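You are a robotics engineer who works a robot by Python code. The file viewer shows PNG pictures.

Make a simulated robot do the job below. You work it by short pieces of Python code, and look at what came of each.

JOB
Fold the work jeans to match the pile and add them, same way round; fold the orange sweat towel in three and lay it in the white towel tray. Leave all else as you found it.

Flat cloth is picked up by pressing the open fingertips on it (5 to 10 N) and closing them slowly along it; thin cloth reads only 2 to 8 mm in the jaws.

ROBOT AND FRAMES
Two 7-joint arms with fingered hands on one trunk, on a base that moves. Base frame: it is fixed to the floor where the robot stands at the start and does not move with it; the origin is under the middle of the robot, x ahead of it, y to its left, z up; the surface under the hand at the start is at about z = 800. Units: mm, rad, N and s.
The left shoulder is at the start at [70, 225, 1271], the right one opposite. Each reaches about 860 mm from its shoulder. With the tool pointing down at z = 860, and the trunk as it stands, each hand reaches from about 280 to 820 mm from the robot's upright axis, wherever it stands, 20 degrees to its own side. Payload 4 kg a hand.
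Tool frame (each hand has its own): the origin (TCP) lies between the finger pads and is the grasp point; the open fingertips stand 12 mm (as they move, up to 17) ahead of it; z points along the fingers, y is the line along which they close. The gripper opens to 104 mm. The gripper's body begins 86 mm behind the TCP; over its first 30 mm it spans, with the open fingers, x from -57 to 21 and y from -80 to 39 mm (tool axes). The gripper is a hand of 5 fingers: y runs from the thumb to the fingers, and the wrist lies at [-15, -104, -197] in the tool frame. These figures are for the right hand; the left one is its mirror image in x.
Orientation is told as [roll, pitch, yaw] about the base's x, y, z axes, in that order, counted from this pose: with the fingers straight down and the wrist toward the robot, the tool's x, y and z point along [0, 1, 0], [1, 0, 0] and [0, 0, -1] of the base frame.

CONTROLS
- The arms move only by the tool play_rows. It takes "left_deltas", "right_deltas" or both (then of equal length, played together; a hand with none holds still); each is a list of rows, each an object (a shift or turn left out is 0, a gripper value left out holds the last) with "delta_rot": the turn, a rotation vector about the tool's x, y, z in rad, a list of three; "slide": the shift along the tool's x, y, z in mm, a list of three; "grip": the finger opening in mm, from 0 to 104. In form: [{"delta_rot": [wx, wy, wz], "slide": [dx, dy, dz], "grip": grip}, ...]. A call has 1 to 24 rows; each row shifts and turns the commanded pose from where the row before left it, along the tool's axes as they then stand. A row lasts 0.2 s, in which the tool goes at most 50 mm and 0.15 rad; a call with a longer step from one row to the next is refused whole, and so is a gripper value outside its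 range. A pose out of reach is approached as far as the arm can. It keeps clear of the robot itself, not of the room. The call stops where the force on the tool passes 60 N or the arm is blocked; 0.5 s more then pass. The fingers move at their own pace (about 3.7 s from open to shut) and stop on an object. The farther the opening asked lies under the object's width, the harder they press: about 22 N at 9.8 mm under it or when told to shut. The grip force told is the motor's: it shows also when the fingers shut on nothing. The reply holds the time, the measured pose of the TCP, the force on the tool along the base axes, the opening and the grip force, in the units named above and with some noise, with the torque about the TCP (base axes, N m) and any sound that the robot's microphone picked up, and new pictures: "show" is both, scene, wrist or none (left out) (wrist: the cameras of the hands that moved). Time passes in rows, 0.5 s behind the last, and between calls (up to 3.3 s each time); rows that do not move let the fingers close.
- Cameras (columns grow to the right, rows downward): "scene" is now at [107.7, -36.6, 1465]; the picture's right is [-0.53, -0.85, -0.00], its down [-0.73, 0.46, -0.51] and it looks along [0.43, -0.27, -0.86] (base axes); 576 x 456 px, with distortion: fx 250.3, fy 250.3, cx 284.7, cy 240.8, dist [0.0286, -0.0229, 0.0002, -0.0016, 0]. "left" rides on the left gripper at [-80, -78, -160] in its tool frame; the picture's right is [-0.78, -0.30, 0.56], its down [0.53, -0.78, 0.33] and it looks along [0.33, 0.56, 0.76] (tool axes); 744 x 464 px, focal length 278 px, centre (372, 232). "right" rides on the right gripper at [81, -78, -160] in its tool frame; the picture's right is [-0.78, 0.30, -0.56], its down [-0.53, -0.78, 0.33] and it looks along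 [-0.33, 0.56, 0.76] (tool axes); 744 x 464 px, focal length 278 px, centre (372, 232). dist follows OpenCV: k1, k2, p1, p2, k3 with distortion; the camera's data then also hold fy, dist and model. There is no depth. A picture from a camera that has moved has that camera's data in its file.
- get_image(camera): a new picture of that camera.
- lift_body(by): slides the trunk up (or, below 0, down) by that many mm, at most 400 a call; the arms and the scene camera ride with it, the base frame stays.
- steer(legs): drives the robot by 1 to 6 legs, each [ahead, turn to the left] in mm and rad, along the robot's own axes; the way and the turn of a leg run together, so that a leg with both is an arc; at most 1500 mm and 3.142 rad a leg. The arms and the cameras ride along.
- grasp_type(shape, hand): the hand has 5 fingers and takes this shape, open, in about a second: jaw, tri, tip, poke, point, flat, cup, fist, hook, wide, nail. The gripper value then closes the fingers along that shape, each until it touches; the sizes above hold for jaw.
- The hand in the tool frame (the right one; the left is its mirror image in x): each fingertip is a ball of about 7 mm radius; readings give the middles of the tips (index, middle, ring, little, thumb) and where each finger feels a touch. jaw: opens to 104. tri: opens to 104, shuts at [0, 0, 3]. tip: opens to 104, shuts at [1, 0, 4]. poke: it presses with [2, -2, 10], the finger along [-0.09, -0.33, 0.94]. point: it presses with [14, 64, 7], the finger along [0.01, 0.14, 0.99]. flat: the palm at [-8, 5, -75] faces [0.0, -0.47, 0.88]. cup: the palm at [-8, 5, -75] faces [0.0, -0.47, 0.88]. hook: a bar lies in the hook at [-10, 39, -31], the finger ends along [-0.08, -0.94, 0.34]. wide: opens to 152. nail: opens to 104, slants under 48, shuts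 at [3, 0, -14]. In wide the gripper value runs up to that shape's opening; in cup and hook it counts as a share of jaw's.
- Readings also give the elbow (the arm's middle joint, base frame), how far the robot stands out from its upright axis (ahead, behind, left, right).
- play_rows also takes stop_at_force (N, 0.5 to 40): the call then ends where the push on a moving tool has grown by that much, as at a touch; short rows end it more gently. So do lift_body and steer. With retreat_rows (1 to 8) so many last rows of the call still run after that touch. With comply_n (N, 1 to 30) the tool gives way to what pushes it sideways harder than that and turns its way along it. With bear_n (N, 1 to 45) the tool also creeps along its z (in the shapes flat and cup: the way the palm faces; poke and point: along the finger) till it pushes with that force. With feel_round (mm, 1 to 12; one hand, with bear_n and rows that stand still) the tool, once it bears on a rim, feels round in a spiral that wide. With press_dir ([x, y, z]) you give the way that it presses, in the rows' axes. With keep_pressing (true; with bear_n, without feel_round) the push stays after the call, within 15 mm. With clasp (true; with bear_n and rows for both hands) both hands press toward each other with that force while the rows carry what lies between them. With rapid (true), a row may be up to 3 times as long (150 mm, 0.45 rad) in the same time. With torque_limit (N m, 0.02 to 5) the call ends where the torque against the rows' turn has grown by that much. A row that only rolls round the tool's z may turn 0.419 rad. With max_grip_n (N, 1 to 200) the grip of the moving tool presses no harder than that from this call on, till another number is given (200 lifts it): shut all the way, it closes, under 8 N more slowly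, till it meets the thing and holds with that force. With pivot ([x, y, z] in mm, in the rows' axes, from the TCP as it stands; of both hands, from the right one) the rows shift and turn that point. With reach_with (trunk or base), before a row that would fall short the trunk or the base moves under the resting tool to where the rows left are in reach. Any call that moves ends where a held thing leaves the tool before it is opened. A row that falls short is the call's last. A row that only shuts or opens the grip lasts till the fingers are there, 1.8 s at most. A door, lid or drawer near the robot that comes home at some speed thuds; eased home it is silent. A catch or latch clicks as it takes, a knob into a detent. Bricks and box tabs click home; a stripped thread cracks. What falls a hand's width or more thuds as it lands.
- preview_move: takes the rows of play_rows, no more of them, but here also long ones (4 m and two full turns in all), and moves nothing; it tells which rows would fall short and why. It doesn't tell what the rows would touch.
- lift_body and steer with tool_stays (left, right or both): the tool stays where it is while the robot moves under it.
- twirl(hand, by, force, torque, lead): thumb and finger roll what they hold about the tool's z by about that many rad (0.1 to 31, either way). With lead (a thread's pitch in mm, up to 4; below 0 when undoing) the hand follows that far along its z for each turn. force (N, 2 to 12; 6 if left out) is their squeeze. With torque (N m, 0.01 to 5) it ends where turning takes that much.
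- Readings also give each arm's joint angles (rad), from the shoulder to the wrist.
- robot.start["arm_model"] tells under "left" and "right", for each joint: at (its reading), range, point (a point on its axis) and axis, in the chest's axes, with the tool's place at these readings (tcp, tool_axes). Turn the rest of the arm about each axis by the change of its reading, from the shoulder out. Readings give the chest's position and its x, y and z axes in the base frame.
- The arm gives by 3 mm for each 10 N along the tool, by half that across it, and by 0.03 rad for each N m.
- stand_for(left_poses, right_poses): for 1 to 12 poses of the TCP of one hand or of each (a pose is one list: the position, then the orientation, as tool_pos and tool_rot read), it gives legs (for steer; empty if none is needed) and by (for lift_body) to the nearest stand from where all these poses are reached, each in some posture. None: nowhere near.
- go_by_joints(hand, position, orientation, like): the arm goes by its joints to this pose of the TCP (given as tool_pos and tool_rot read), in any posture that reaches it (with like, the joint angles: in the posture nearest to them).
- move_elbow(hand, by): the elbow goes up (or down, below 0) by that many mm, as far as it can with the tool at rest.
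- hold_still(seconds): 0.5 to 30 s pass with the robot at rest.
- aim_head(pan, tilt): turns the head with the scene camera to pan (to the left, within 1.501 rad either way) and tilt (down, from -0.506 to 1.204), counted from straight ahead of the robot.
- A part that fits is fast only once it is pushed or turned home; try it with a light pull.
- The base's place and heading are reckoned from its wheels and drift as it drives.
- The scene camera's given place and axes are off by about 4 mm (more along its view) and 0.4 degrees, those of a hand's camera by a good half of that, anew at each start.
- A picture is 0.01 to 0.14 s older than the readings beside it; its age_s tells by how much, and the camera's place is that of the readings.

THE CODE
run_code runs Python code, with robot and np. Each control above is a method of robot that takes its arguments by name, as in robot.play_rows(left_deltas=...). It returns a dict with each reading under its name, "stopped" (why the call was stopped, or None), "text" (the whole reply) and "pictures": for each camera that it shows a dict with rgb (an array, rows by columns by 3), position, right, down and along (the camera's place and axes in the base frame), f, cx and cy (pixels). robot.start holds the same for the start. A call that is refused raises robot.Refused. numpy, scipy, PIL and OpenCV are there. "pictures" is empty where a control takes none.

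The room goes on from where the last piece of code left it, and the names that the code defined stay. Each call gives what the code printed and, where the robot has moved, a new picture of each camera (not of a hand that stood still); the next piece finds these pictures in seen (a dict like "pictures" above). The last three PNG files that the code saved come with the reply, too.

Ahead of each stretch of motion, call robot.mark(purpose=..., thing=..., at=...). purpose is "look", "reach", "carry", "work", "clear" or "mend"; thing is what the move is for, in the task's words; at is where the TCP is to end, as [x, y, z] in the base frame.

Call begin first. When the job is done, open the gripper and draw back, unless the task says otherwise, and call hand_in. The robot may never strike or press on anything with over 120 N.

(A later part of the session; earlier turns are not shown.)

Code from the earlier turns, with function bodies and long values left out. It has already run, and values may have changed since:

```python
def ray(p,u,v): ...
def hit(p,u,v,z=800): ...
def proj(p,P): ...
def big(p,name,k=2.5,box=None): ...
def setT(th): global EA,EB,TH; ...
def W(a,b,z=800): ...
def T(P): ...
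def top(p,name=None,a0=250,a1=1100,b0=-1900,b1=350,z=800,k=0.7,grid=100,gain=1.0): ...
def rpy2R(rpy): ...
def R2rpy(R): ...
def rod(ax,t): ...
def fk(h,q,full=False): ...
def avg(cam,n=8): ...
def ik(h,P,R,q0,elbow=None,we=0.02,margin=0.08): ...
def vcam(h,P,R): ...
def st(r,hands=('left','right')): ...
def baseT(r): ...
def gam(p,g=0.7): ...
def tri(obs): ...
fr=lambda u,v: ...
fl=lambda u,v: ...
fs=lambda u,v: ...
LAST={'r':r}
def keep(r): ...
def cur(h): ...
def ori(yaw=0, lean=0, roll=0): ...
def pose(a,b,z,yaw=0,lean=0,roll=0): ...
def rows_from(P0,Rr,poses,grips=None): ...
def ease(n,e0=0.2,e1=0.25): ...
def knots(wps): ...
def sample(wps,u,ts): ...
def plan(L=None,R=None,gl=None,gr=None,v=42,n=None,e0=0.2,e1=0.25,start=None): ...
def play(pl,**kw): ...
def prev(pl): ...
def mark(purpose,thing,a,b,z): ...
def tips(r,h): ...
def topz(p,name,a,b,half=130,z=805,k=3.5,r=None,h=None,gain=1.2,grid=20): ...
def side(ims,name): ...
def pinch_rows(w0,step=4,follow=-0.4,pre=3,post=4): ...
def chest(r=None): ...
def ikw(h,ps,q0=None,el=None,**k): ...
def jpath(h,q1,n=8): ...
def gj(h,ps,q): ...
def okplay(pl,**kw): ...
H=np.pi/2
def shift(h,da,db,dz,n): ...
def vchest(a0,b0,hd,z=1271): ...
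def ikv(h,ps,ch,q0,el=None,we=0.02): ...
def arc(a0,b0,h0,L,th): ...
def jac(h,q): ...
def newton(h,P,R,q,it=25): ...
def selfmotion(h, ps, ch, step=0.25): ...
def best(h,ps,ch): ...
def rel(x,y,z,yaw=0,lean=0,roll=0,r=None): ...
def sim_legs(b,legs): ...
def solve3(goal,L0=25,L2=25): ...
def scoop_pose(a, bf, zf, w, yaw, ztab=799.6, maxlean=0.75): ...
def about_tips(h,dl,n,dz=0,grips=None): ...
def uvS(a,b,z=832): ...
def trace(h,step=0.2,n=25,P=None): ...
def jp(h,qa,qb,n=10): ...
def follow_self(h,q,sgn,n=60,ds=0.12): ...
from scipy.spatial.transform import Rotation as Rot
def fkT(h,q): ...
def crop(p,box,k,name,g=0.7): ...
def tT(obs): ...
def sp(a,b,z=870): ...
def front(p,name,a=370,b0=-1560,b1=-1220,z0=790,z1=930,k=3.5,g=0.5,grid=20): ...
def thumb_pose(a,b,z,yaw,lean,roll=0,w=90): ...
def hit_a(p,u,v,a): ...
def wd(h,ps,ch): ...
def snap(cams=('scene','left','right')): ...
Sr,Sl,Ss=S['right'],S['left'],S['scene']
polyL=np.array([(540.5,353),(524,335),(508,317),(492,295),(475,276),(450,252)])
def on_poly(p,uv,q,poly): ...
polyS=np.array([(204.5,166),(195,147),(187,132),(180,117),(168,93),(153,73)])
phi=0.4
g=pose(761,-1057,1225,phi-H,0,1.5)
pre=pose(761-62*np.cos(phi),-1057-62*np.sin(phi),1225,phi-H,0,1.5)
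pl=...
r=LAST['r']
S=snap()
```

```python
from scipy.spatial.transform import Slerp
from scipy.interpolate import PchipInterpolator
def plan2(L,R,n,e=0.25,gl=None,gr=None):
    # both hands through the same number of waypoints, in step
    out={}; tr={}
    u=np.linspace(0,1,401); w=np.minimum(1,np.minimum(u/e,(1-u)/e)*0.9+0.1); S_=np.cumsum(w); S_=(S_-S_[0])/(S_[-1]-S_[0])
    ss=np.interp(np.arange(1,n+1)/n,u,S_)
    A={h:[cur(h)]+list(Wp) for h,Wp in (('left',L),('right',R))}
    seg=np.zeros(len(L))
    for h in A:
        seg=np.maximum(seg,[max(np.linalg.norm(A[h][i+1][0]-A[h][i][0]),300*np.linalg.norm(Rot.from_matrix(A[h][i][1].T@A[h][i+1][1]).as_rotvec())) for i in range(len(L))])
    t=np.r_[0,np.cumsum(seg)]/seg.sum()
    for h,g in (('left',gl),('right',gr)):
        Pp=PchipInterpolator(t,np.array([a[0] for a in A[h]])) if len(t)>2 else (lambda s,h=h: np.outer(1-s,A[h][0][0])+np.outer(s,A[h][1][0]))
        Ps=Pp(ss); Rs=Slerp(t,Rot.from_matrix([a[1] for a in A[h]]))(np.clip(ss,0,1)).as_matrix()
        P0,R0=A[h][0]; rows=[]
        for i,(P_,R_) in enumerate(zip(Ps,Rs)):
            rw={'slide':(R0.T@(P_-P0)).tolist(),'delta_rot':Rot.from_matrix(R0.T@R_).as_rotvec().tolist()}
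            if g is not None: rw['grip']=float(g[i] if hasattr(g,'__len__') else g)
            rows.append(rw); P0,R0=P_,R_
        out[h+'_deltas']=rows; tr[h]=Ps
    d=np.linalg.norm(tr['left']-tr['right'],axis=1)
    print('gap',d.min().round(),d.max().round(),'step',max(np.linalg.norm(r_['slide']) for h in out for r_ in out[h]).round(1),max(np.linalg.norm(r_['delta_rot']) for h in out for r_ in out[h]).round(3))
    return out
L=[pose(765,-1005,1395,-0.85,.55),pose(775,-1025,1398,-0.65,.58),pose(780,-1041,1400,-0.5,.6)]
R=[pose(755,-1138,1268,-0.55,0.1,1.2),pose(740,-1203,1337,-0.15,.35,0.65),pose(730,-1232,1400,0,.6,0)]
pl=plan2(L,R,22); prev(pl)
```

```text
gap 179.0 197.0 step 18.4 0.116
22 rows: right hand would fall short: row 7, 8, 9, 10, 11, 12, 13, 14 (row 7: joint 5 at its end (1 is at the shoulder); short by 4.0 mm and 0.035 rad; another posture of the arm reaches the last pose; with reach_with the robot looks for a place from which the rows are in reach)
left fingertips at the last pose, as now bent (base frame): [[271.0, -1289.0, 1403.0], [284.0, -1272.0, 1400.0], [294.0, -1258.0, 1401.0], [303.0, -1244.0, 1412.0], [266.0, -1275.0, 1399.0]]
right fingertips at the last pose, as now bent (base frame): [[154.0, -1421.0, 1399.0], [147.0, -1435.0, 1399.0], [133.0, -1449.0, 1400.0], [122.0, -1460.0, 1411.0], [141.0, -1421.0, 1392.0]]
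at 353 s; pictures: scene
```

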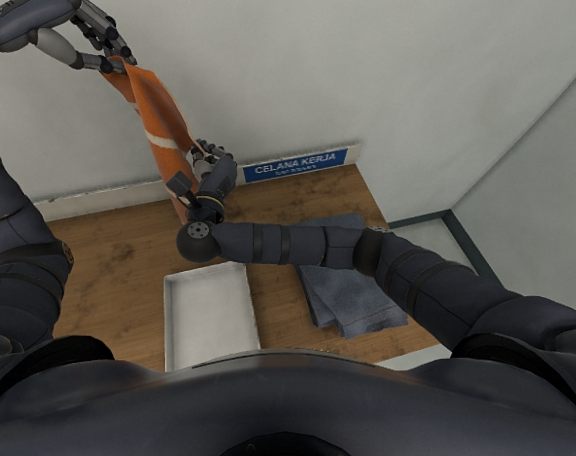

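```python
def pose2(a,b,z,phi,pd,spin):
    P,R=pose(a,b,z,phi,H-pd,0)
    return (P,R@Rot.from_rotvec([0,0,spin]).as_matrix())
print(np.linalg.norm(Rot.from_matrix(cur('right')[1].T@pose2(0,0,0,0.4,0.07,H)[1]).as_rotvec()))
cands={}
for nm,R in {'A':[pose2(755,-1138,1268,0.3,0.1,0.8),pose2(740,-1203,1337,0.1,0.45,0.2),pose(730,-1232,1400,0,.6,0)],
             'B':[pose2(755,-1138,1268,0.3,0.3,0.9),pose2(740,-1203,1337,0.15,0.65,0.35),pose(730,-1232,1400,0,.6,0)]}.items():
    cands[nm]=plan2(L,R,22); prev(cands[nm])
```

```text
0.01159166045734939
gap 179.0 197.0 step 17.6 0.117
22 rows: right hand would fall short: row 18, 19, 20, 21 (row 18: the arm would meet the robot's body; short by 8.0 mm and 0.052 rad; another posture of the arm reaches the last pose; with reach_with the robot looks for a place from which the rows are in reach)
left fingertips at the last pose, as now bent (base frame): [[271.0, -1290.0, 1403.0], [285.0, -1273.0, 1401.0], [294.0, -1258.0, 1401.0], [304.0, -1245.0, 1412.0], [267.0, -1275.0, 1400.0]]
right fingertips at the last pose, as now bent (base frame): [[154.0, -1421.0, 1399.0], [147.0, -1435.0, 1399.0], [133.0, -1450.0, 1400.0], [122.0, -1460.0, 1412.0], [141.0, -1422.0, 1393.0]]
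gap 179.0 197.0 step 16.7 0.101
22 rows: right hand would fall short: row 18, 19, 20, 21, 22 (row 18: the arm would meet the robot's body; short by 5.0 mm and 0.017 rad; another posture of the arm reaches the last pose; with reach_with the robot looks for a place from which the rows are in reach)
left fingertips at the last pose, as now bent (base frame): [[271.0, -1289.0, 1403.0], [285.0, -1273.0, 1400.0], [294.0, -1258.0, 1401.0], [304.0, -1244.0, 1412.0], [267.0, -1275.0, 1399.0]]
right fingertips at the last pose, as now bent (base frame): [[154.0, -1421.0, 1399.0], [147.0, -1435.0, 1399.0], [133.0, -1449.0, 1400.0], [122.0, -1460.0, 1411.0], [141.0, -1421.0, 1392.0]]
at 353 s; pictures: scene
```

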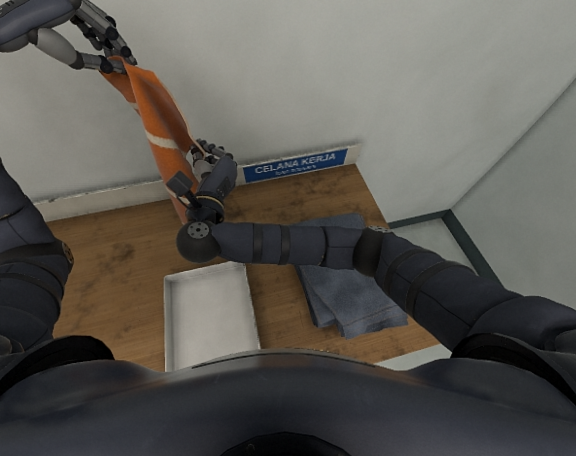

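```python
L=[pose(785,-1020,1395,-0.85,.55),pose(815,-1070,1398,-0.65,.58),rel(620,140,1400,-0.25,.6)]
R=[pose2(770,-1152,1268,0.3,0.3,0.9),pose2(780,-1245,1337,0.15,0.65,0.35),rel(620,-57,1400,0.25,.6)]
pl=plan2(L,R,22); prev(pl)
```

```text
gap 179.0 197.0 step 21.3 0.101
22 rows: right hand would fall short: row 16, 17, 18, 19, 20, 21, 22 (row 16: joint 5 at its end (1 is at the shoulder); short by 6.0 mm and 0.035 rad; another posture of the arm reaches the last pose; with reach_with the robot looks for a place from which the rows are in reach)
left fingertips at the last pose, as now bent (base frame): [[294.0, -1388.0, 1403.0], [308.0, -1371.0, 1400.0], [317.0, -1356.0, 1401.0], [327.0, -1343.0, 1412.0], [290.0, -1373.0, 1399.0]]
right fingertips at the last pose, as now bent (base frame): [[178.0, -1519.0, 1399.0], [171.0, -1533.0, 1399.0], [157.0, -1548.0, 1401.0], [146.0, -1558.0, 1412.0], [165.0, -1520.0, 1393.0]]
at 353 s; pictures: scene
```

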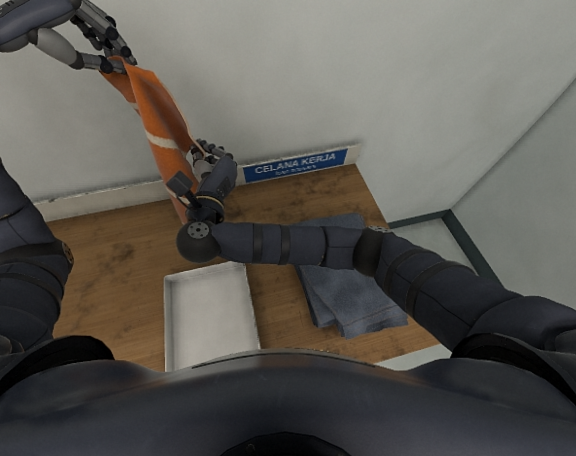

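```python
def track(h,rows,q=None,verbose=4):
    q=np.array(LAST['r'][h+'_joint angles']) if q is None else q
    P,R=fk(h,q)[:2]; out=[]
    for i,rw in enumerate(rows):
        for k in range(4):
            P=P+R@np.array(rw.get('slide',[0,0,0]))/4; R=R@Rot.from_rotvec(np.array(rw.get('delta_rot',[0,0,0]))/4).as_matrix()
            q=np.array(newton(h,P,R,q)[0])
        out.append(q.copy())
        if verbose and (i%verbose==verbose-1 or i==len(rows)-1): print(i+1,q.round(2))
    return out
L=[pose(770,-1000,1385,-0.9,.55),pose(785,-1040,1385,-0.8,.55),pose(815,-1080,1395,-0.65,.58),rel(620,140,1400,-0.25,.6)]
for rl,y2 in ((1.55,0.1),(1.7,0.1),(1.55,0.3)):
    R=[pose(752,-1115,1232,-0.55,0,rl),pose(765,-1180,1265,y2,0,rl-0.15),pose(785,-1255,1335,0.1,0.3,0.7),rel(620,-57,1400,0.25,.6)]
    pl=plan2(L,R,24,e=0.1); track('right',pl['right_deltas']); prev(pl)
```

```text
gap 179.0 197.0 step 19.2 0.131
4 [ 0.89  0.25 -1.48  1.91  2.57  1.2  -0.17]
8 [ 1.1   0.59 -1.5   1.86  2.7   0.37 -0.02]
12 [ 1.41  0.66 -1.6   1.61  2.69 -0.27  0.05]
16 [ 2.01  0.65 -2.11  1.71  2.49 -0.14  0.21]
20 [ 2.63  0.2  -2.75  1.88  2.68  0.25  0.33]
24 [ 2.84 -0.24 -2.98  1.96  2.98  0.42  0.31]
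24 rows: every row is in reach
left fingertips at the last pose, as now bent (base frame): [[294.0, -1387.0, 1403.0], [308.0, -1370.0, 1401.0], [317.0, -1356.0, 1401.0], [327.0, -1342.0, 1412.0], [289.0, -1373.0, 1399.0]]
right fingertips at the last pose, as now bent (base frame): [[178.0, -1519.0, 1399.0], [171.0, -1533.0, 1399.0], [157.0, -1548.0, 1401.0], [146.0, -1558.0, 1412.0], [165.0, -1520.0, 1393.0]]
gap 179.0 197.0 step 16.5 0.138
4 [ 0.87  0.25 -1.5   1.87  2.46  1.17 -0.03]
8 [ 0.99  0.57 -1.42  1.79  2.23  0.3   0.43]
12 [ 1.01  0.59 -1.06  1.59  2.06 -0.49  0.45]
16 [ 1.41  0.72 -1.31  1.7   1.59 -0.55  0.77]
20 [ 1.65  0.72 -1.38  1.87  0.97 -0.86  1.15]
24 [ 1.76  0.66 -1.45  1.96  0.67 -1.18  1.24]
24 rows: every row is in reach
left fingertips at the last pose, as now bent (base frame): [[294.0, -1387.0, 1403.0], [308.0, -1370.0, 1400.0], [317.0, -1356.0, 1401.0], [327.0, -1342.0, 1412.0], [290.0, -1373.0, 1399.0]]
right fingertips at the last pose, as now bent (base frame): [[178.0, -1519.0, 1399.0], [171.0, -1533.0, 1399.0], [157.0, -1547.0, 1401.0], [146.0, -1558.0, 1412.0], [165.0, -1519.0, 1393.0]]
gap 180.0 197.0 step 19.9 0.142
4 [ 0.9   0.28 -1.48  1.92  2.58  1.15 -0.15]
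8 [ 1.1   0.6  -1.47  1.81  2.66  0.23  0.01]
12 [ 1.28  0.56 -1.42  1.39  2.66 -0.61  0.01]
16 [ 1.82  0.69 -1.87  1.66  2.28 -0.28  0.34]
20 [ 2.64  0.16 -2.8   1.87  2.43  0.28  0.62]
24 [ 2.85 -0.34 -3.04  1.96  2.82  0.45  0.56]
24 rows: every row is in reach
left fingertips at the last pose, as now bent (base frame): [[294.0, -1387.0, 1403.0], [308.0, -1370.0, 1400.0], [317.0, -1356.0, 1401.0], [327.0, -1342.0, 1412.0], [290.0, -1373.0, 1399.0]]
right fingertips at the last pose, as now bent (base frame): [[178.0, -1519.0, 1400.0], [171.0, -1533.0, 1400.0], [157.0, -1547.0, 1401.0], [146.0, -1558.0, 1412.0], [165.0, -1519.0, 1393.0]]
at 353 s; pictures: scene
```

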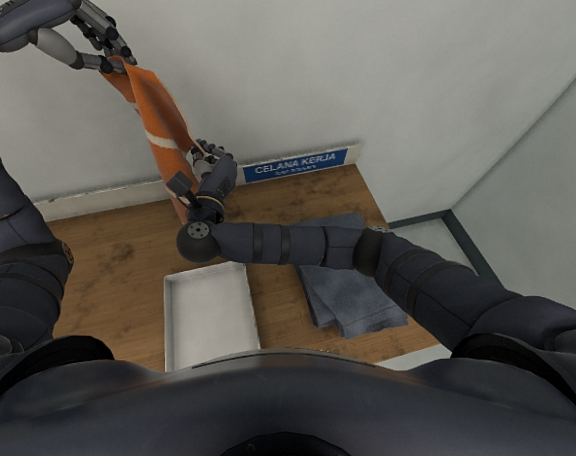

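```python
R=[pose(752,-1115,1232,-0.55,0,1.7),pose(765,-1180,1265,0.1,0,1.55),pose(785,-1255,1335,0.1,0.3,0.7),rel(620,-57,1400,0.25,.6)]
pl=plan2(L,R,24,e=0.1)
mark('work','orange sweat towel',*T(R[-1][0]))
r=okplay(pl); r=keep(robot.hold_still(seconds=1.0))
S=snap()
crop(S['scene'],(150,0,400,260),4.2,'s.png',0.75)
```

```text
gap 179.0 197.0 step 16.5 0.138
t 357.9 stopped None base [-273.9, -1085.6, -0.686] chest z 1400.2
left T [  841.8 -1120.1  1399.8] rot [ 0.   -0.59 -0.94] F [1.1, -0.7, -0.6] w 1.3 gf 22.1 elb [ 617. -869. 1235.] q [ 0.96  0.32 -0.33  2.01  0.43 -1.54  0.34]
right T [  791.6 -1310.6  1400.7] rot [ 0.01 -0.61 -0.44] F [-1.3, 0.8, 0.7] w 0.0 gf 22.2 elb [  436. -1583.  1433.] q [ 1.68  0.67 -1.36  1.98  0.63 -1.2   1.2 ]
at 360 s; pictures: scene, right, left, s.png
```

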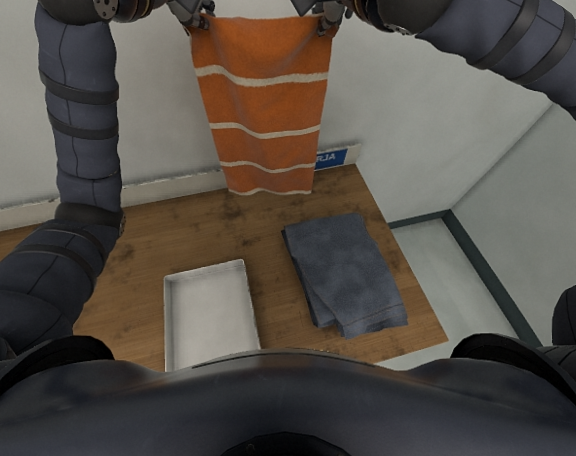

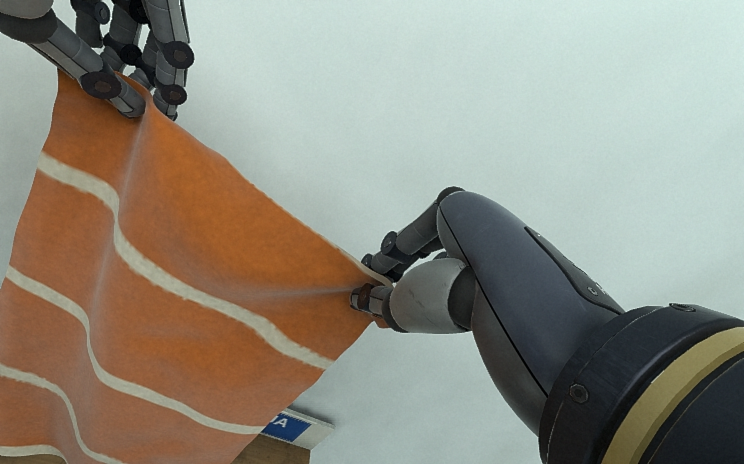

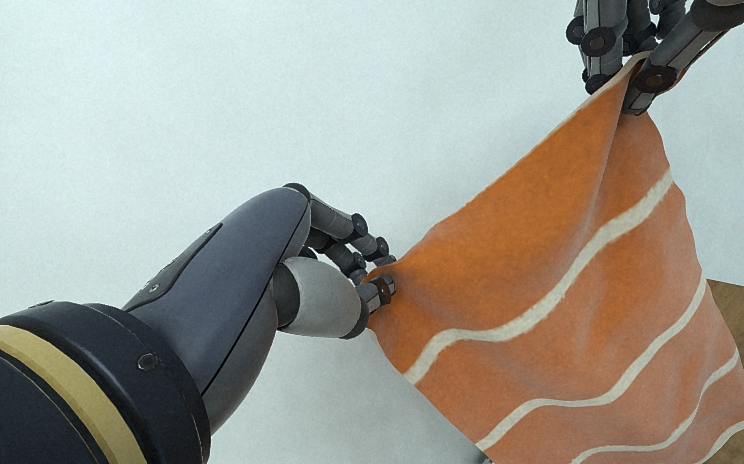

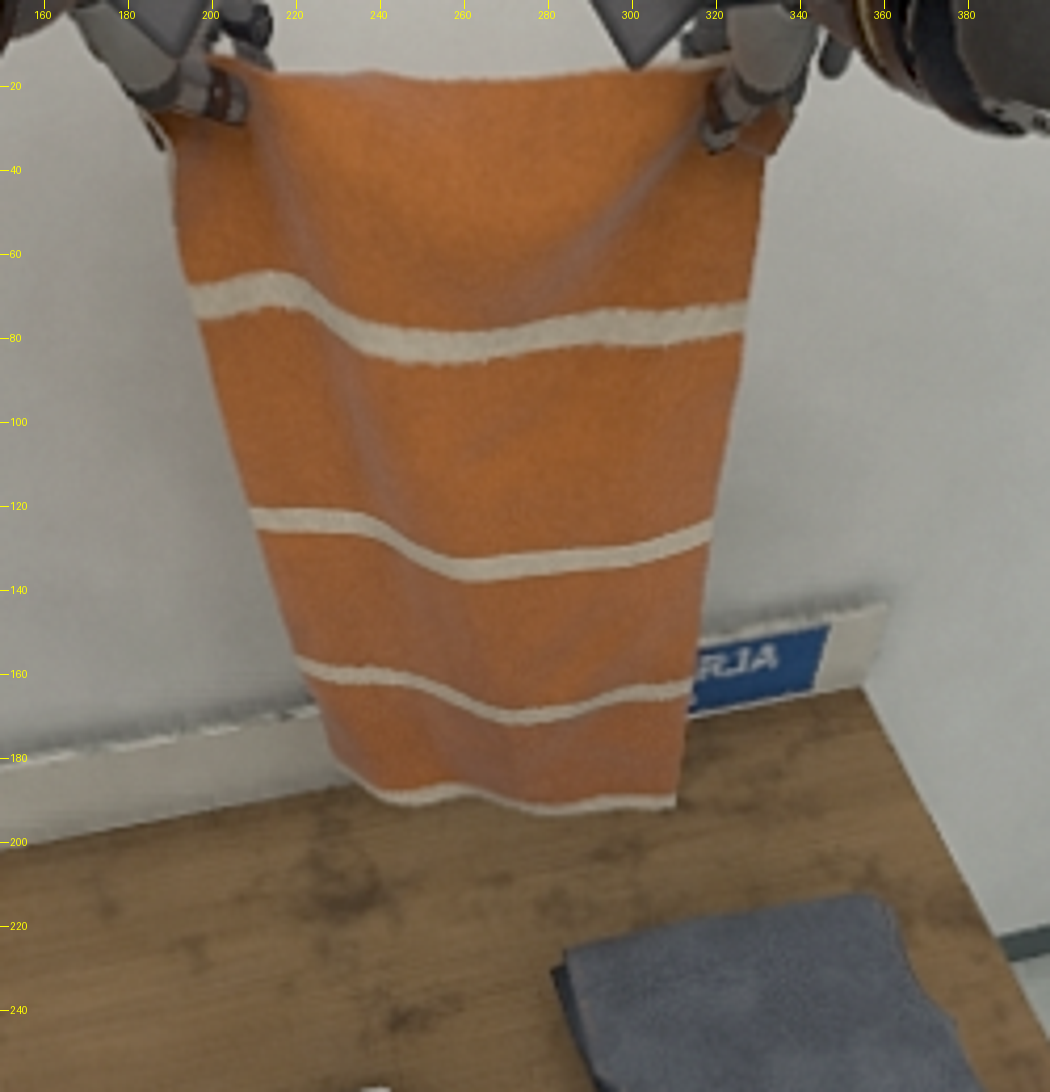

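```python
S=snap(); Sr,Sl,Ss=S['right'],S['left'],S['scene']
crop(Ss,(170,0,350,210),5,'s.png',0.75)
crop(Sl,(360,40,744,464),2.6,'l.png',0.8)
crop(Sr,(0,40,420,464),2.6,'r.png',0.8)
```

```text
at 362 s; pictures: s.png, l.png, r.png
```

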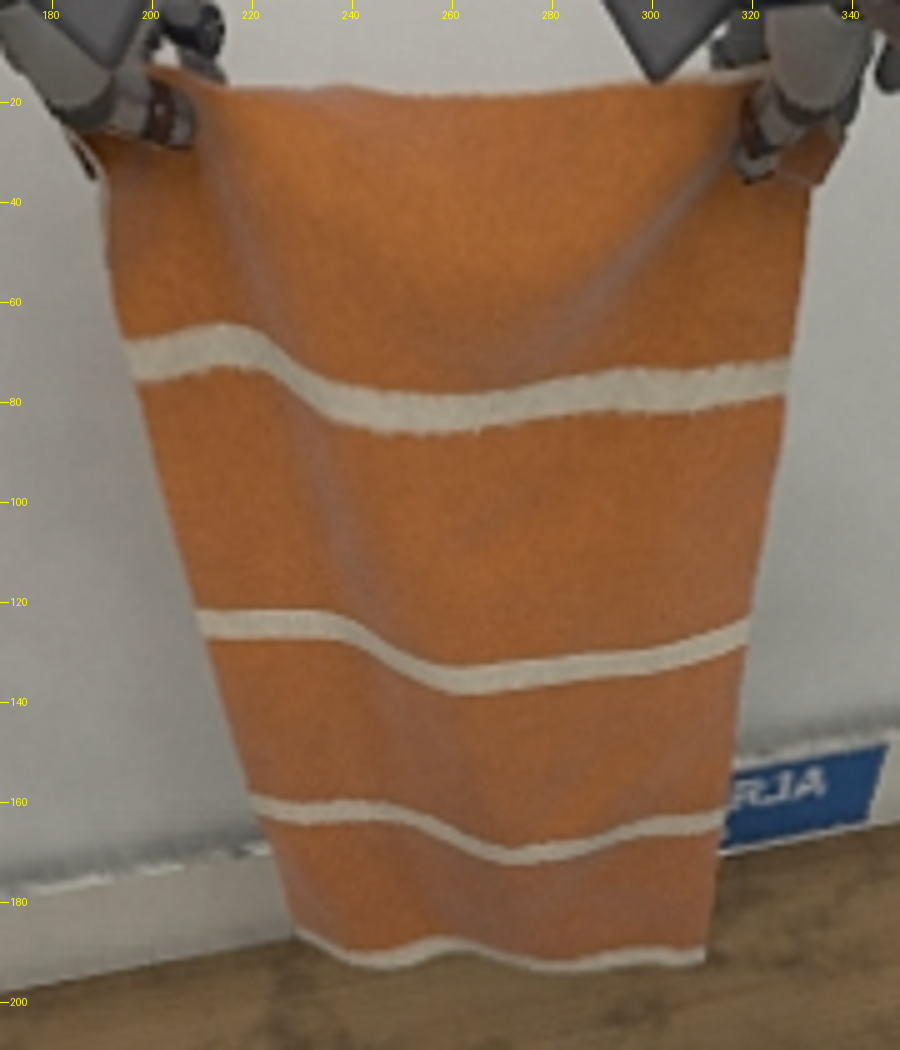

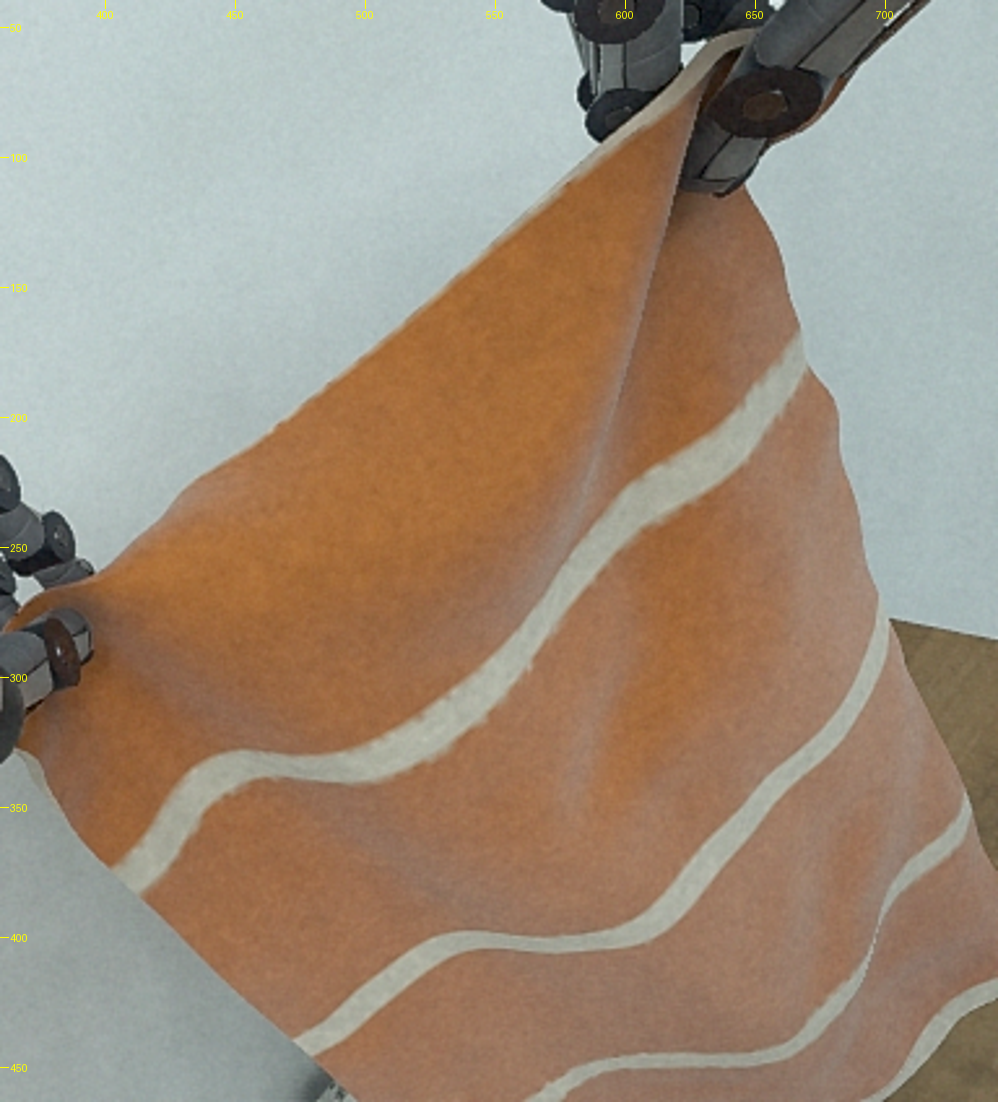

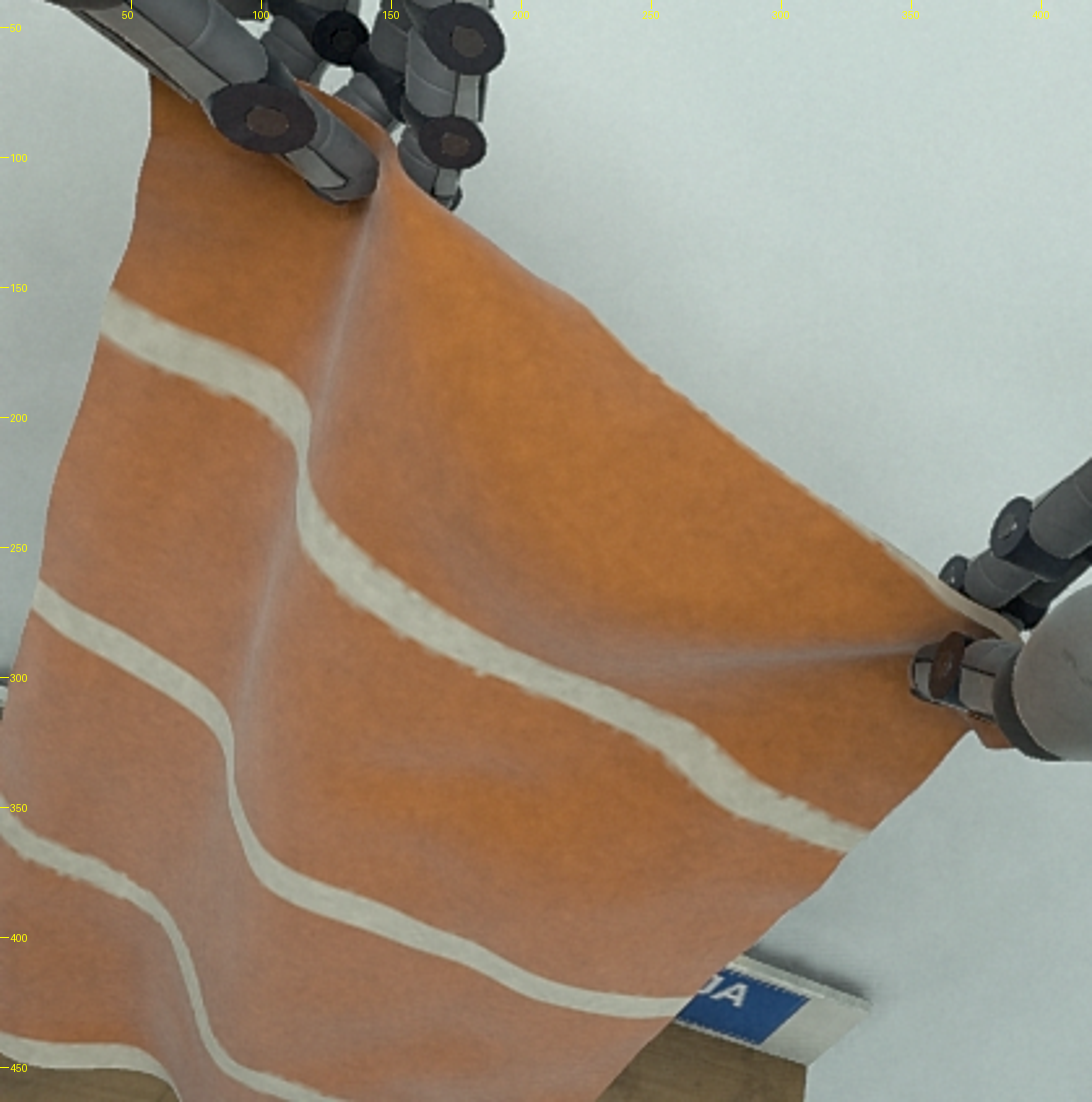

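```python
print('L1',tT([(Sr,40,160),(Sl,409,379),(Ss,195.5,72)]))
print('L2',tT([(Sr,14,269),(Sl,476,442),(Ss,210,124.5)]))
print('R1',tT([(Sr,330,363),(Sl,668,173),(Ss,327.5,75)]))
print('R2',tT([(Sr,260,427),(Sl,700,274),(Ss,319,126)]))
print('R3',tT([(Sl,733,348),(Ss,314,164)]))
legs=solve3((190,-560,0.0),40,40); print(legs)
```

```text
L1 (array([  848., -1088.,  1321.]), [3.1, 2.7, 1.6])
L2 (array([  857., -1086.,  1202.]), [4.1, 1.8, 1.7])
R1 (array([  800., -1337.,  1311.]), [4.9, 1.3, 1.9])
R2 (array([  803., -1335.,  1196.]), [3.7, 1.1, 1.4])
R3 (array([  799., -1333.,  1082.]), [3.0, 1.1])
[[40.0, 1.956], [495.6, 0.0], [40.0, -1.703]]
at 362 s; pictures: none, as the robot has not moved
```

```python
mark('carry','orange sweat towel',810,-520,1400)
r=keep(robot.steer(legs=legs)); st(r); print(baseT(r))
S=snap(('scene',)); Ss=S['scene']
top(Ss,'t.png',a0=250,a1=1100,b0=-1300,b1=0,z=800,k=0.9,grid=100,gain=1.3)
```

```text
t 369.6 stopped stopped in leg 1: the robot was blocked (the scanner: something stands in the base's way); the commanded pose is now the measured one base [-249.6, -1083.0, 0.669] chest z 1400.2
left T [ 390.8 -475.  1399.4] rot [ 0.   -0.6   0.41] F [0.9, -0.8, -1.8] w 0.0 gf 22.3 elb [  97. -641. 1234.] q [ 0.96  0.31 -0.33  2.01  0.42 -1.54  0.34]
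right T [ 565.4 -565.  1400.9] rot [-0.   -0.6   0.92] F [-0.5, 0.3, 1.2] w 0.0 gf 22.1 elb [ 755. -971. 1433.] q [ 1.68  0.67 -1.36  1.98  0.64 -1.21  1.19]
(np.float64(227.85759492269733), np.float64(-1087.782182440972), 1.102)
at 370 s; pictures: scene, right, left, t.png
```

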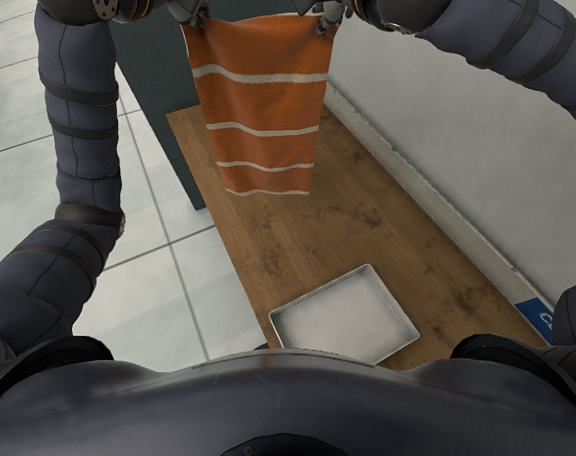

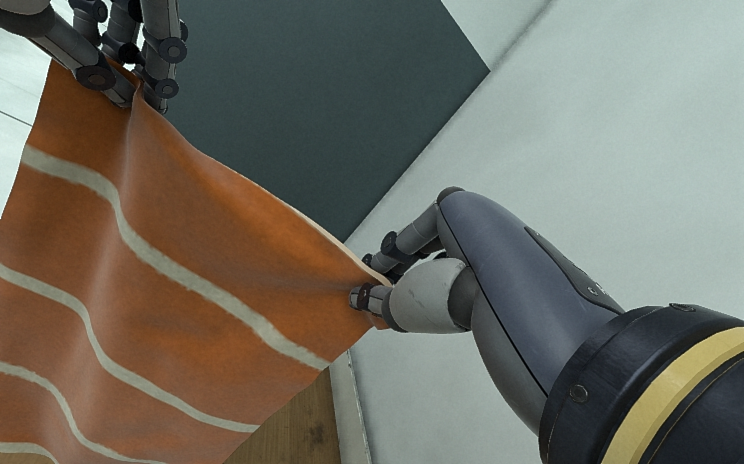

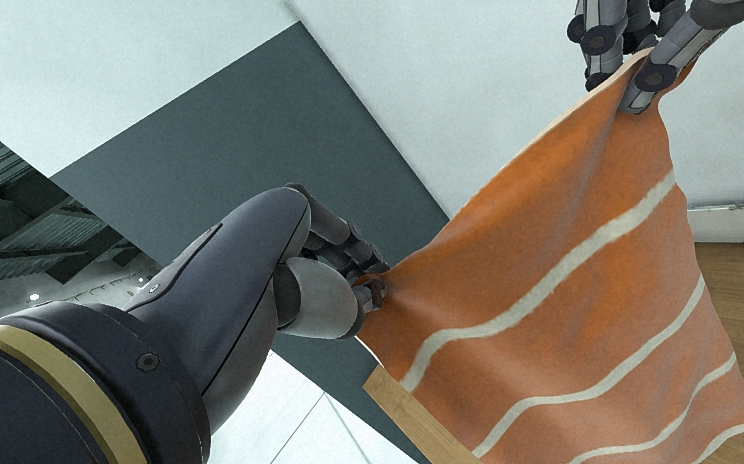

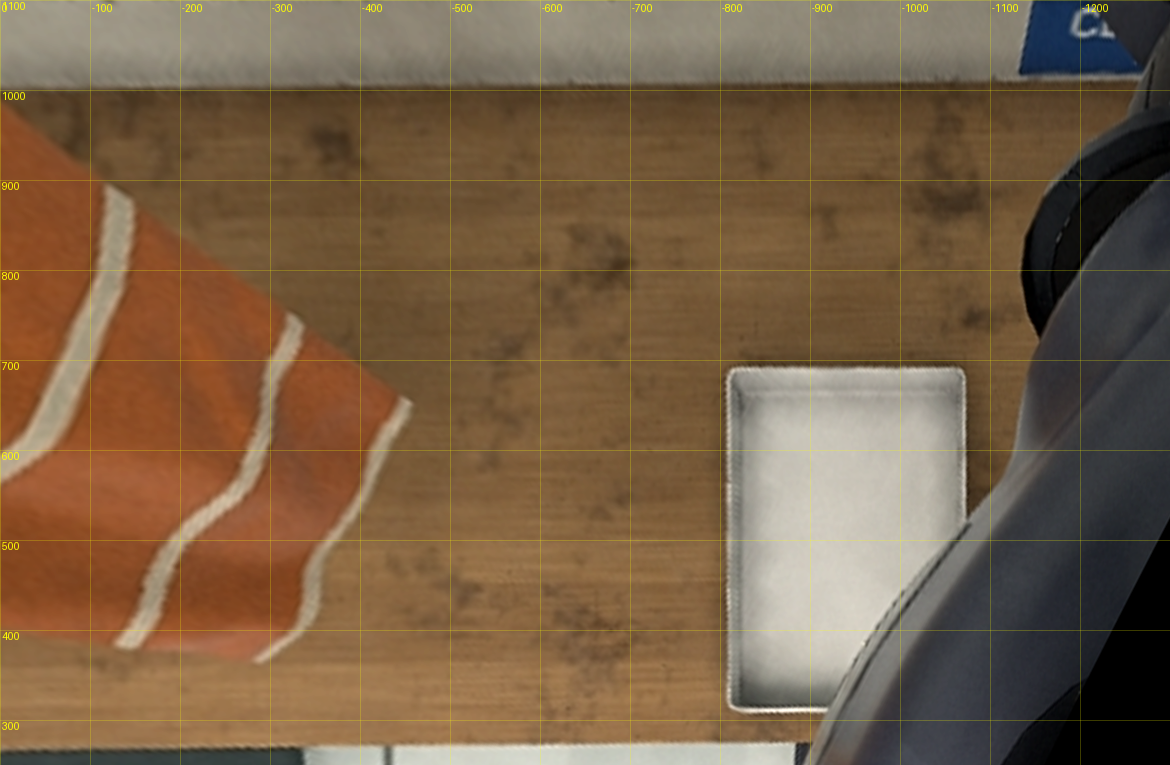

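```python
b_=baseT(LAST['r'])
legs=[[-150,-0.35],[0,0.82],[620,0],[40,-1.57]]
print(sim_legs(b_,legs))
mark('carry','orange sweat towel',785,-520,1400)
r=keep(robot.steer(legs=legs)); st(r); print(baseT(r))
S=snap(('scene',)); Ss=S['scene']
top(Ss,'t.png',a0=250,a1=1100,b0=-1300,b1=0,z=800,k=0.9,grid=100,gain=1.3)
```

```text
(np.float64(162.96148126695815), np.float64(-561.636306494112), 0.0020000000000000018)
t 380.7 stopped None base [-79.1, -584.0, -0.439] chest z 1400.2
left T [ 789.9 -428.7 1399.5] rot [ 0.   -0.59 -0.7 ] F [0.5, -0.3, -0.9] w 0.3 gf 22.0 elb [ 511. -238. 1235.] q [ 0.96  0.31 -0.33  2.01  0.42 -1.54  0.34]
right T [ 786.9 -625.  1400.9] rot [-0.   -0.6  -0.19] F [-1.1, 2.1, 1.2] w 0.0 gf 22.1 elb [ 508. -975. 1433.] q [ 1.68  0.67 -1.36  1.98  0.63 -1.21  1.19]
(np.float64(173.2440147275453), np.float64(-563.2932818355657), -0.006000000000000005)
at 381 s; pictures: scene, right, left, t.png
```

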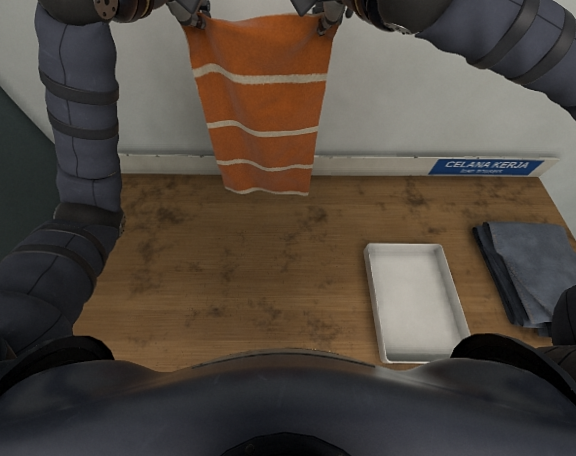

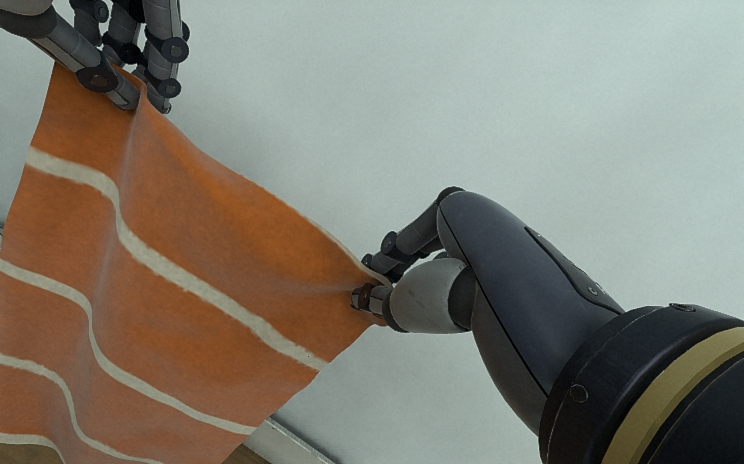

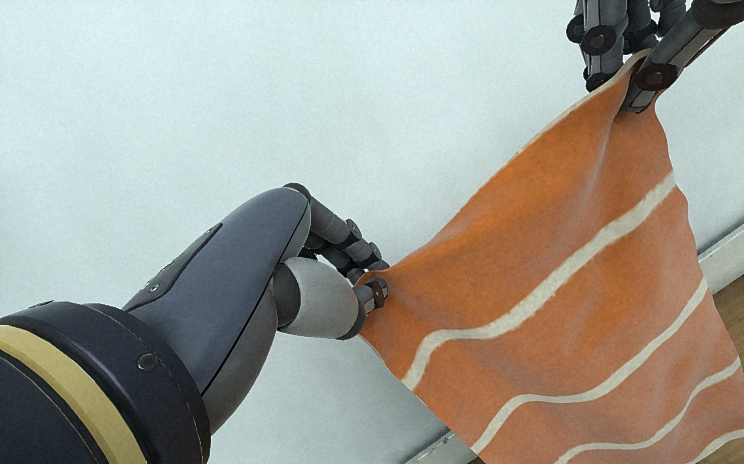

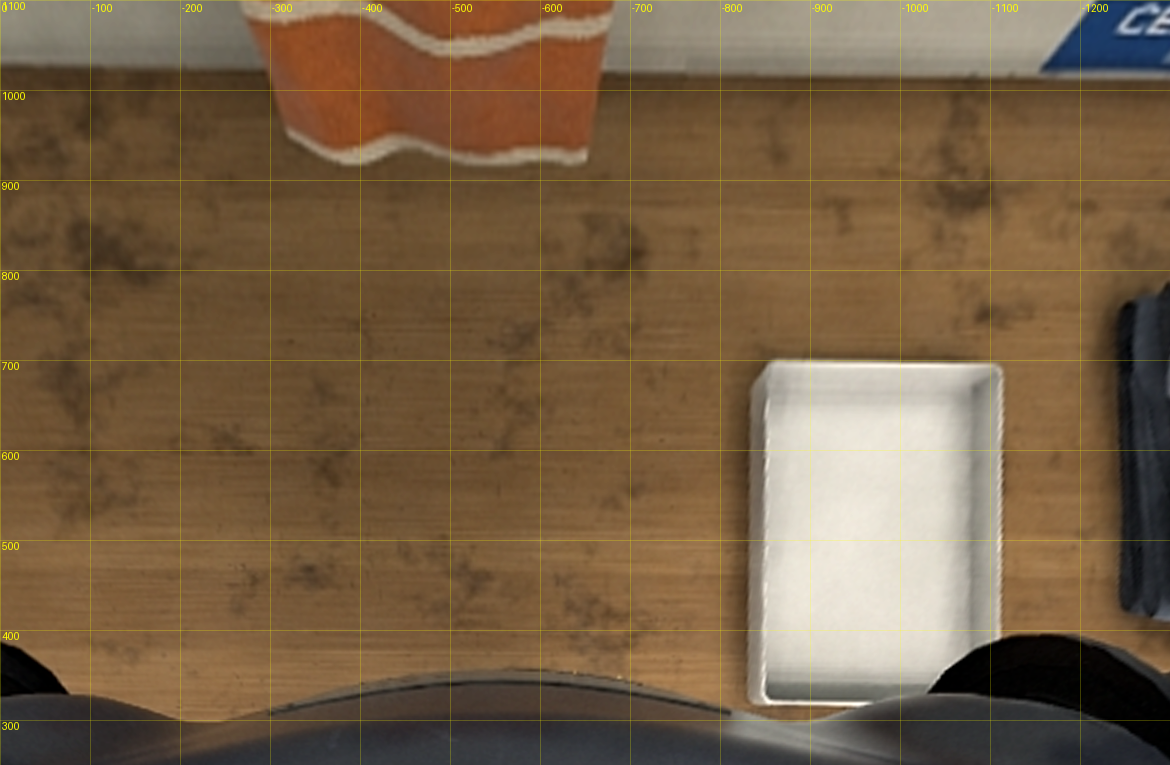

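```python
mark('work','orange sweat towel',505,-527,925)
r=keep(robot.lift_body(by=-80))
def both(a,z,lean,half=98,bc=-527,toe=0.25):
    return pose(a,bc+half,z,-toe,lean),pose(a,bc-half,z,toe,lean)
wp=[both(865,1292,0.6),both(905,1255,0.6),both(880,1222,0.6),both(760,1130,0.55),both(630,1020,0.45),both(505,925,0.3)]
pl=plan2([w[0] for w in wp],[w[1] for w in wp],24,e=0.12)
r=okplay(pl); r=LAST['r']
ps_=avg('scene',6)
top(ps_,'t.png',a0=380,a1=1020,b0=-800,b1=-260,z=804,k=1.6,grid=50,gain=1.3)
```

```text
gap 196.0 196.0 step 34.5 0.029
t 388.2 stopped None base [-79.1, -584.0, -0.439] chest z 1319.9
left T [ 505.4 -428.8  924. ] rot [ 0.   -0.3  -0.68] F [1.4, -2.2, -0.7] w 0.3 gf 21.8 elb [ 105. -195. 1053.] q [-0.53  0.46 -0.44  2.41 -0.28 -0.87  0.51]
right T [ 505.1 -625.3  924.4] rot [ 0.   -0.3  -0.18] F [-0.8, -0.1, 1.5] w 0.0 gf 21.9 elb [ 410. -983. 1118.] q [ 0.73  0.7  -1.86  2.35 -0.43 -1.5   1.6 ]
at 388 s; pictures: scene, right, left, t.png
```

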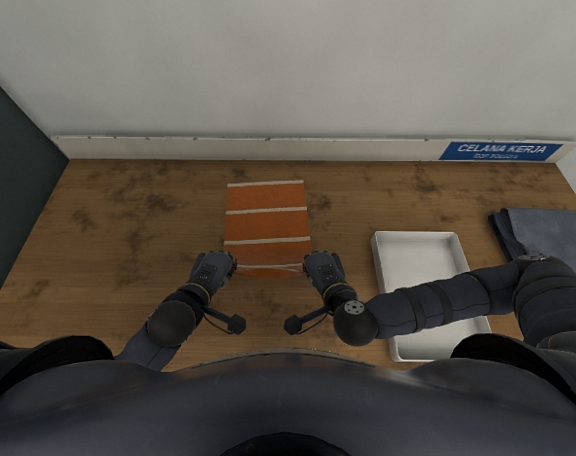

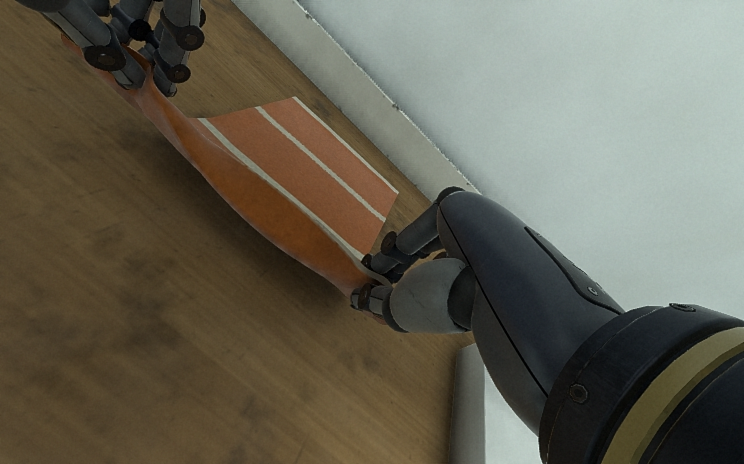

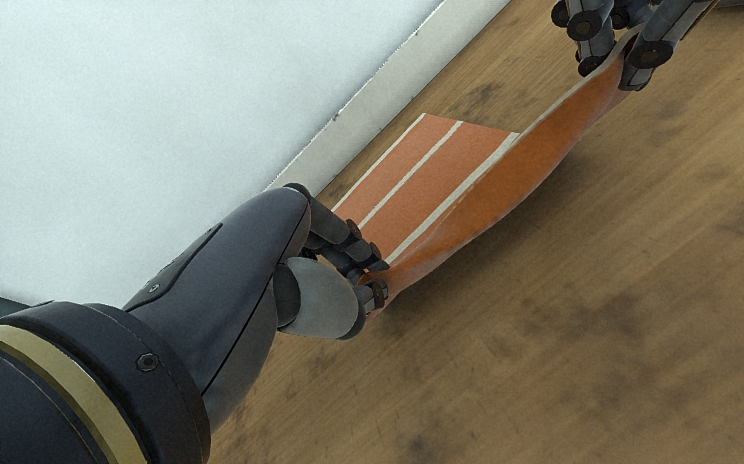

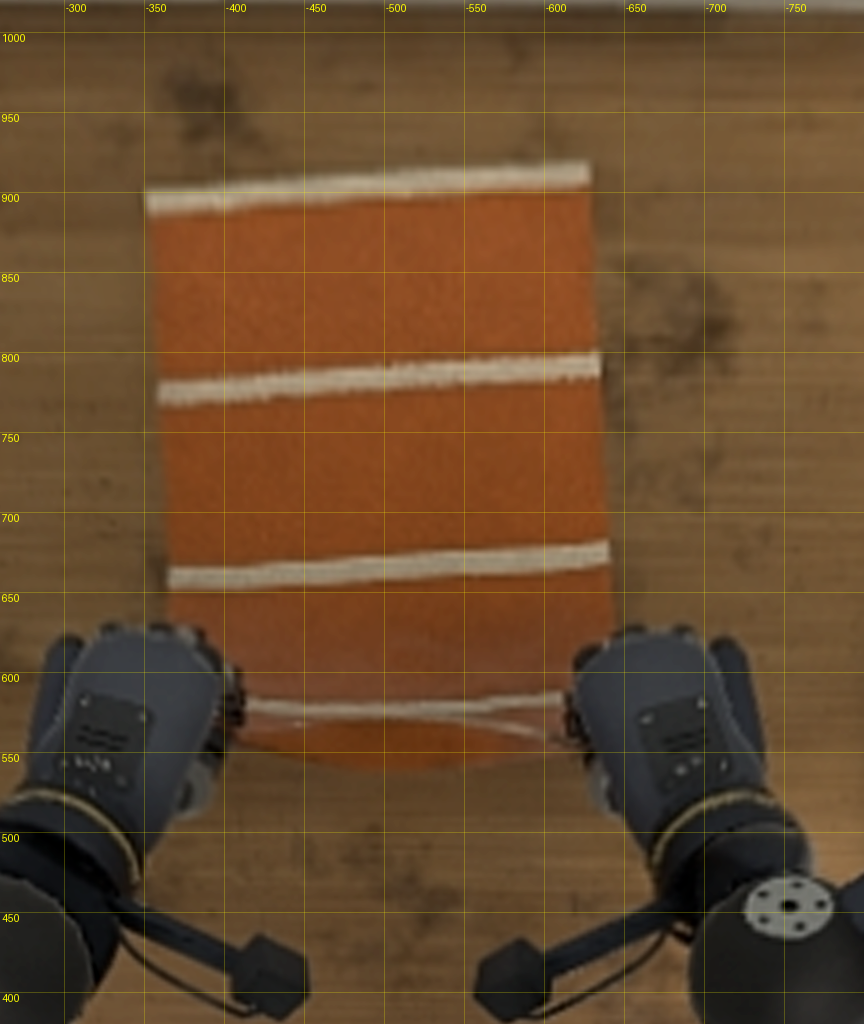

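```python
pl7=avg('left',4); pr7=avg('right',4)
top(pr7,'t.png',a0=600,a1=960,b0=-700,b1=-300,z=805,k=2.2,grid=50,gain=1.3)
top(pl7,'t2.png',a0=600,a1=960,b0=-700,b1=-300,z=805,k=2.2,grid=50,gain=1.1)
print(tT([(pr7,398,193),(pl7,422,113)]))
crop(pr7,(40,20,420,340),3,'r.png',0.8)
```

```text
(array([ 951., -647.,  784.]), [1.2, 1.2])
at 388 s; pictures: t.png, t2.png, r.png
```

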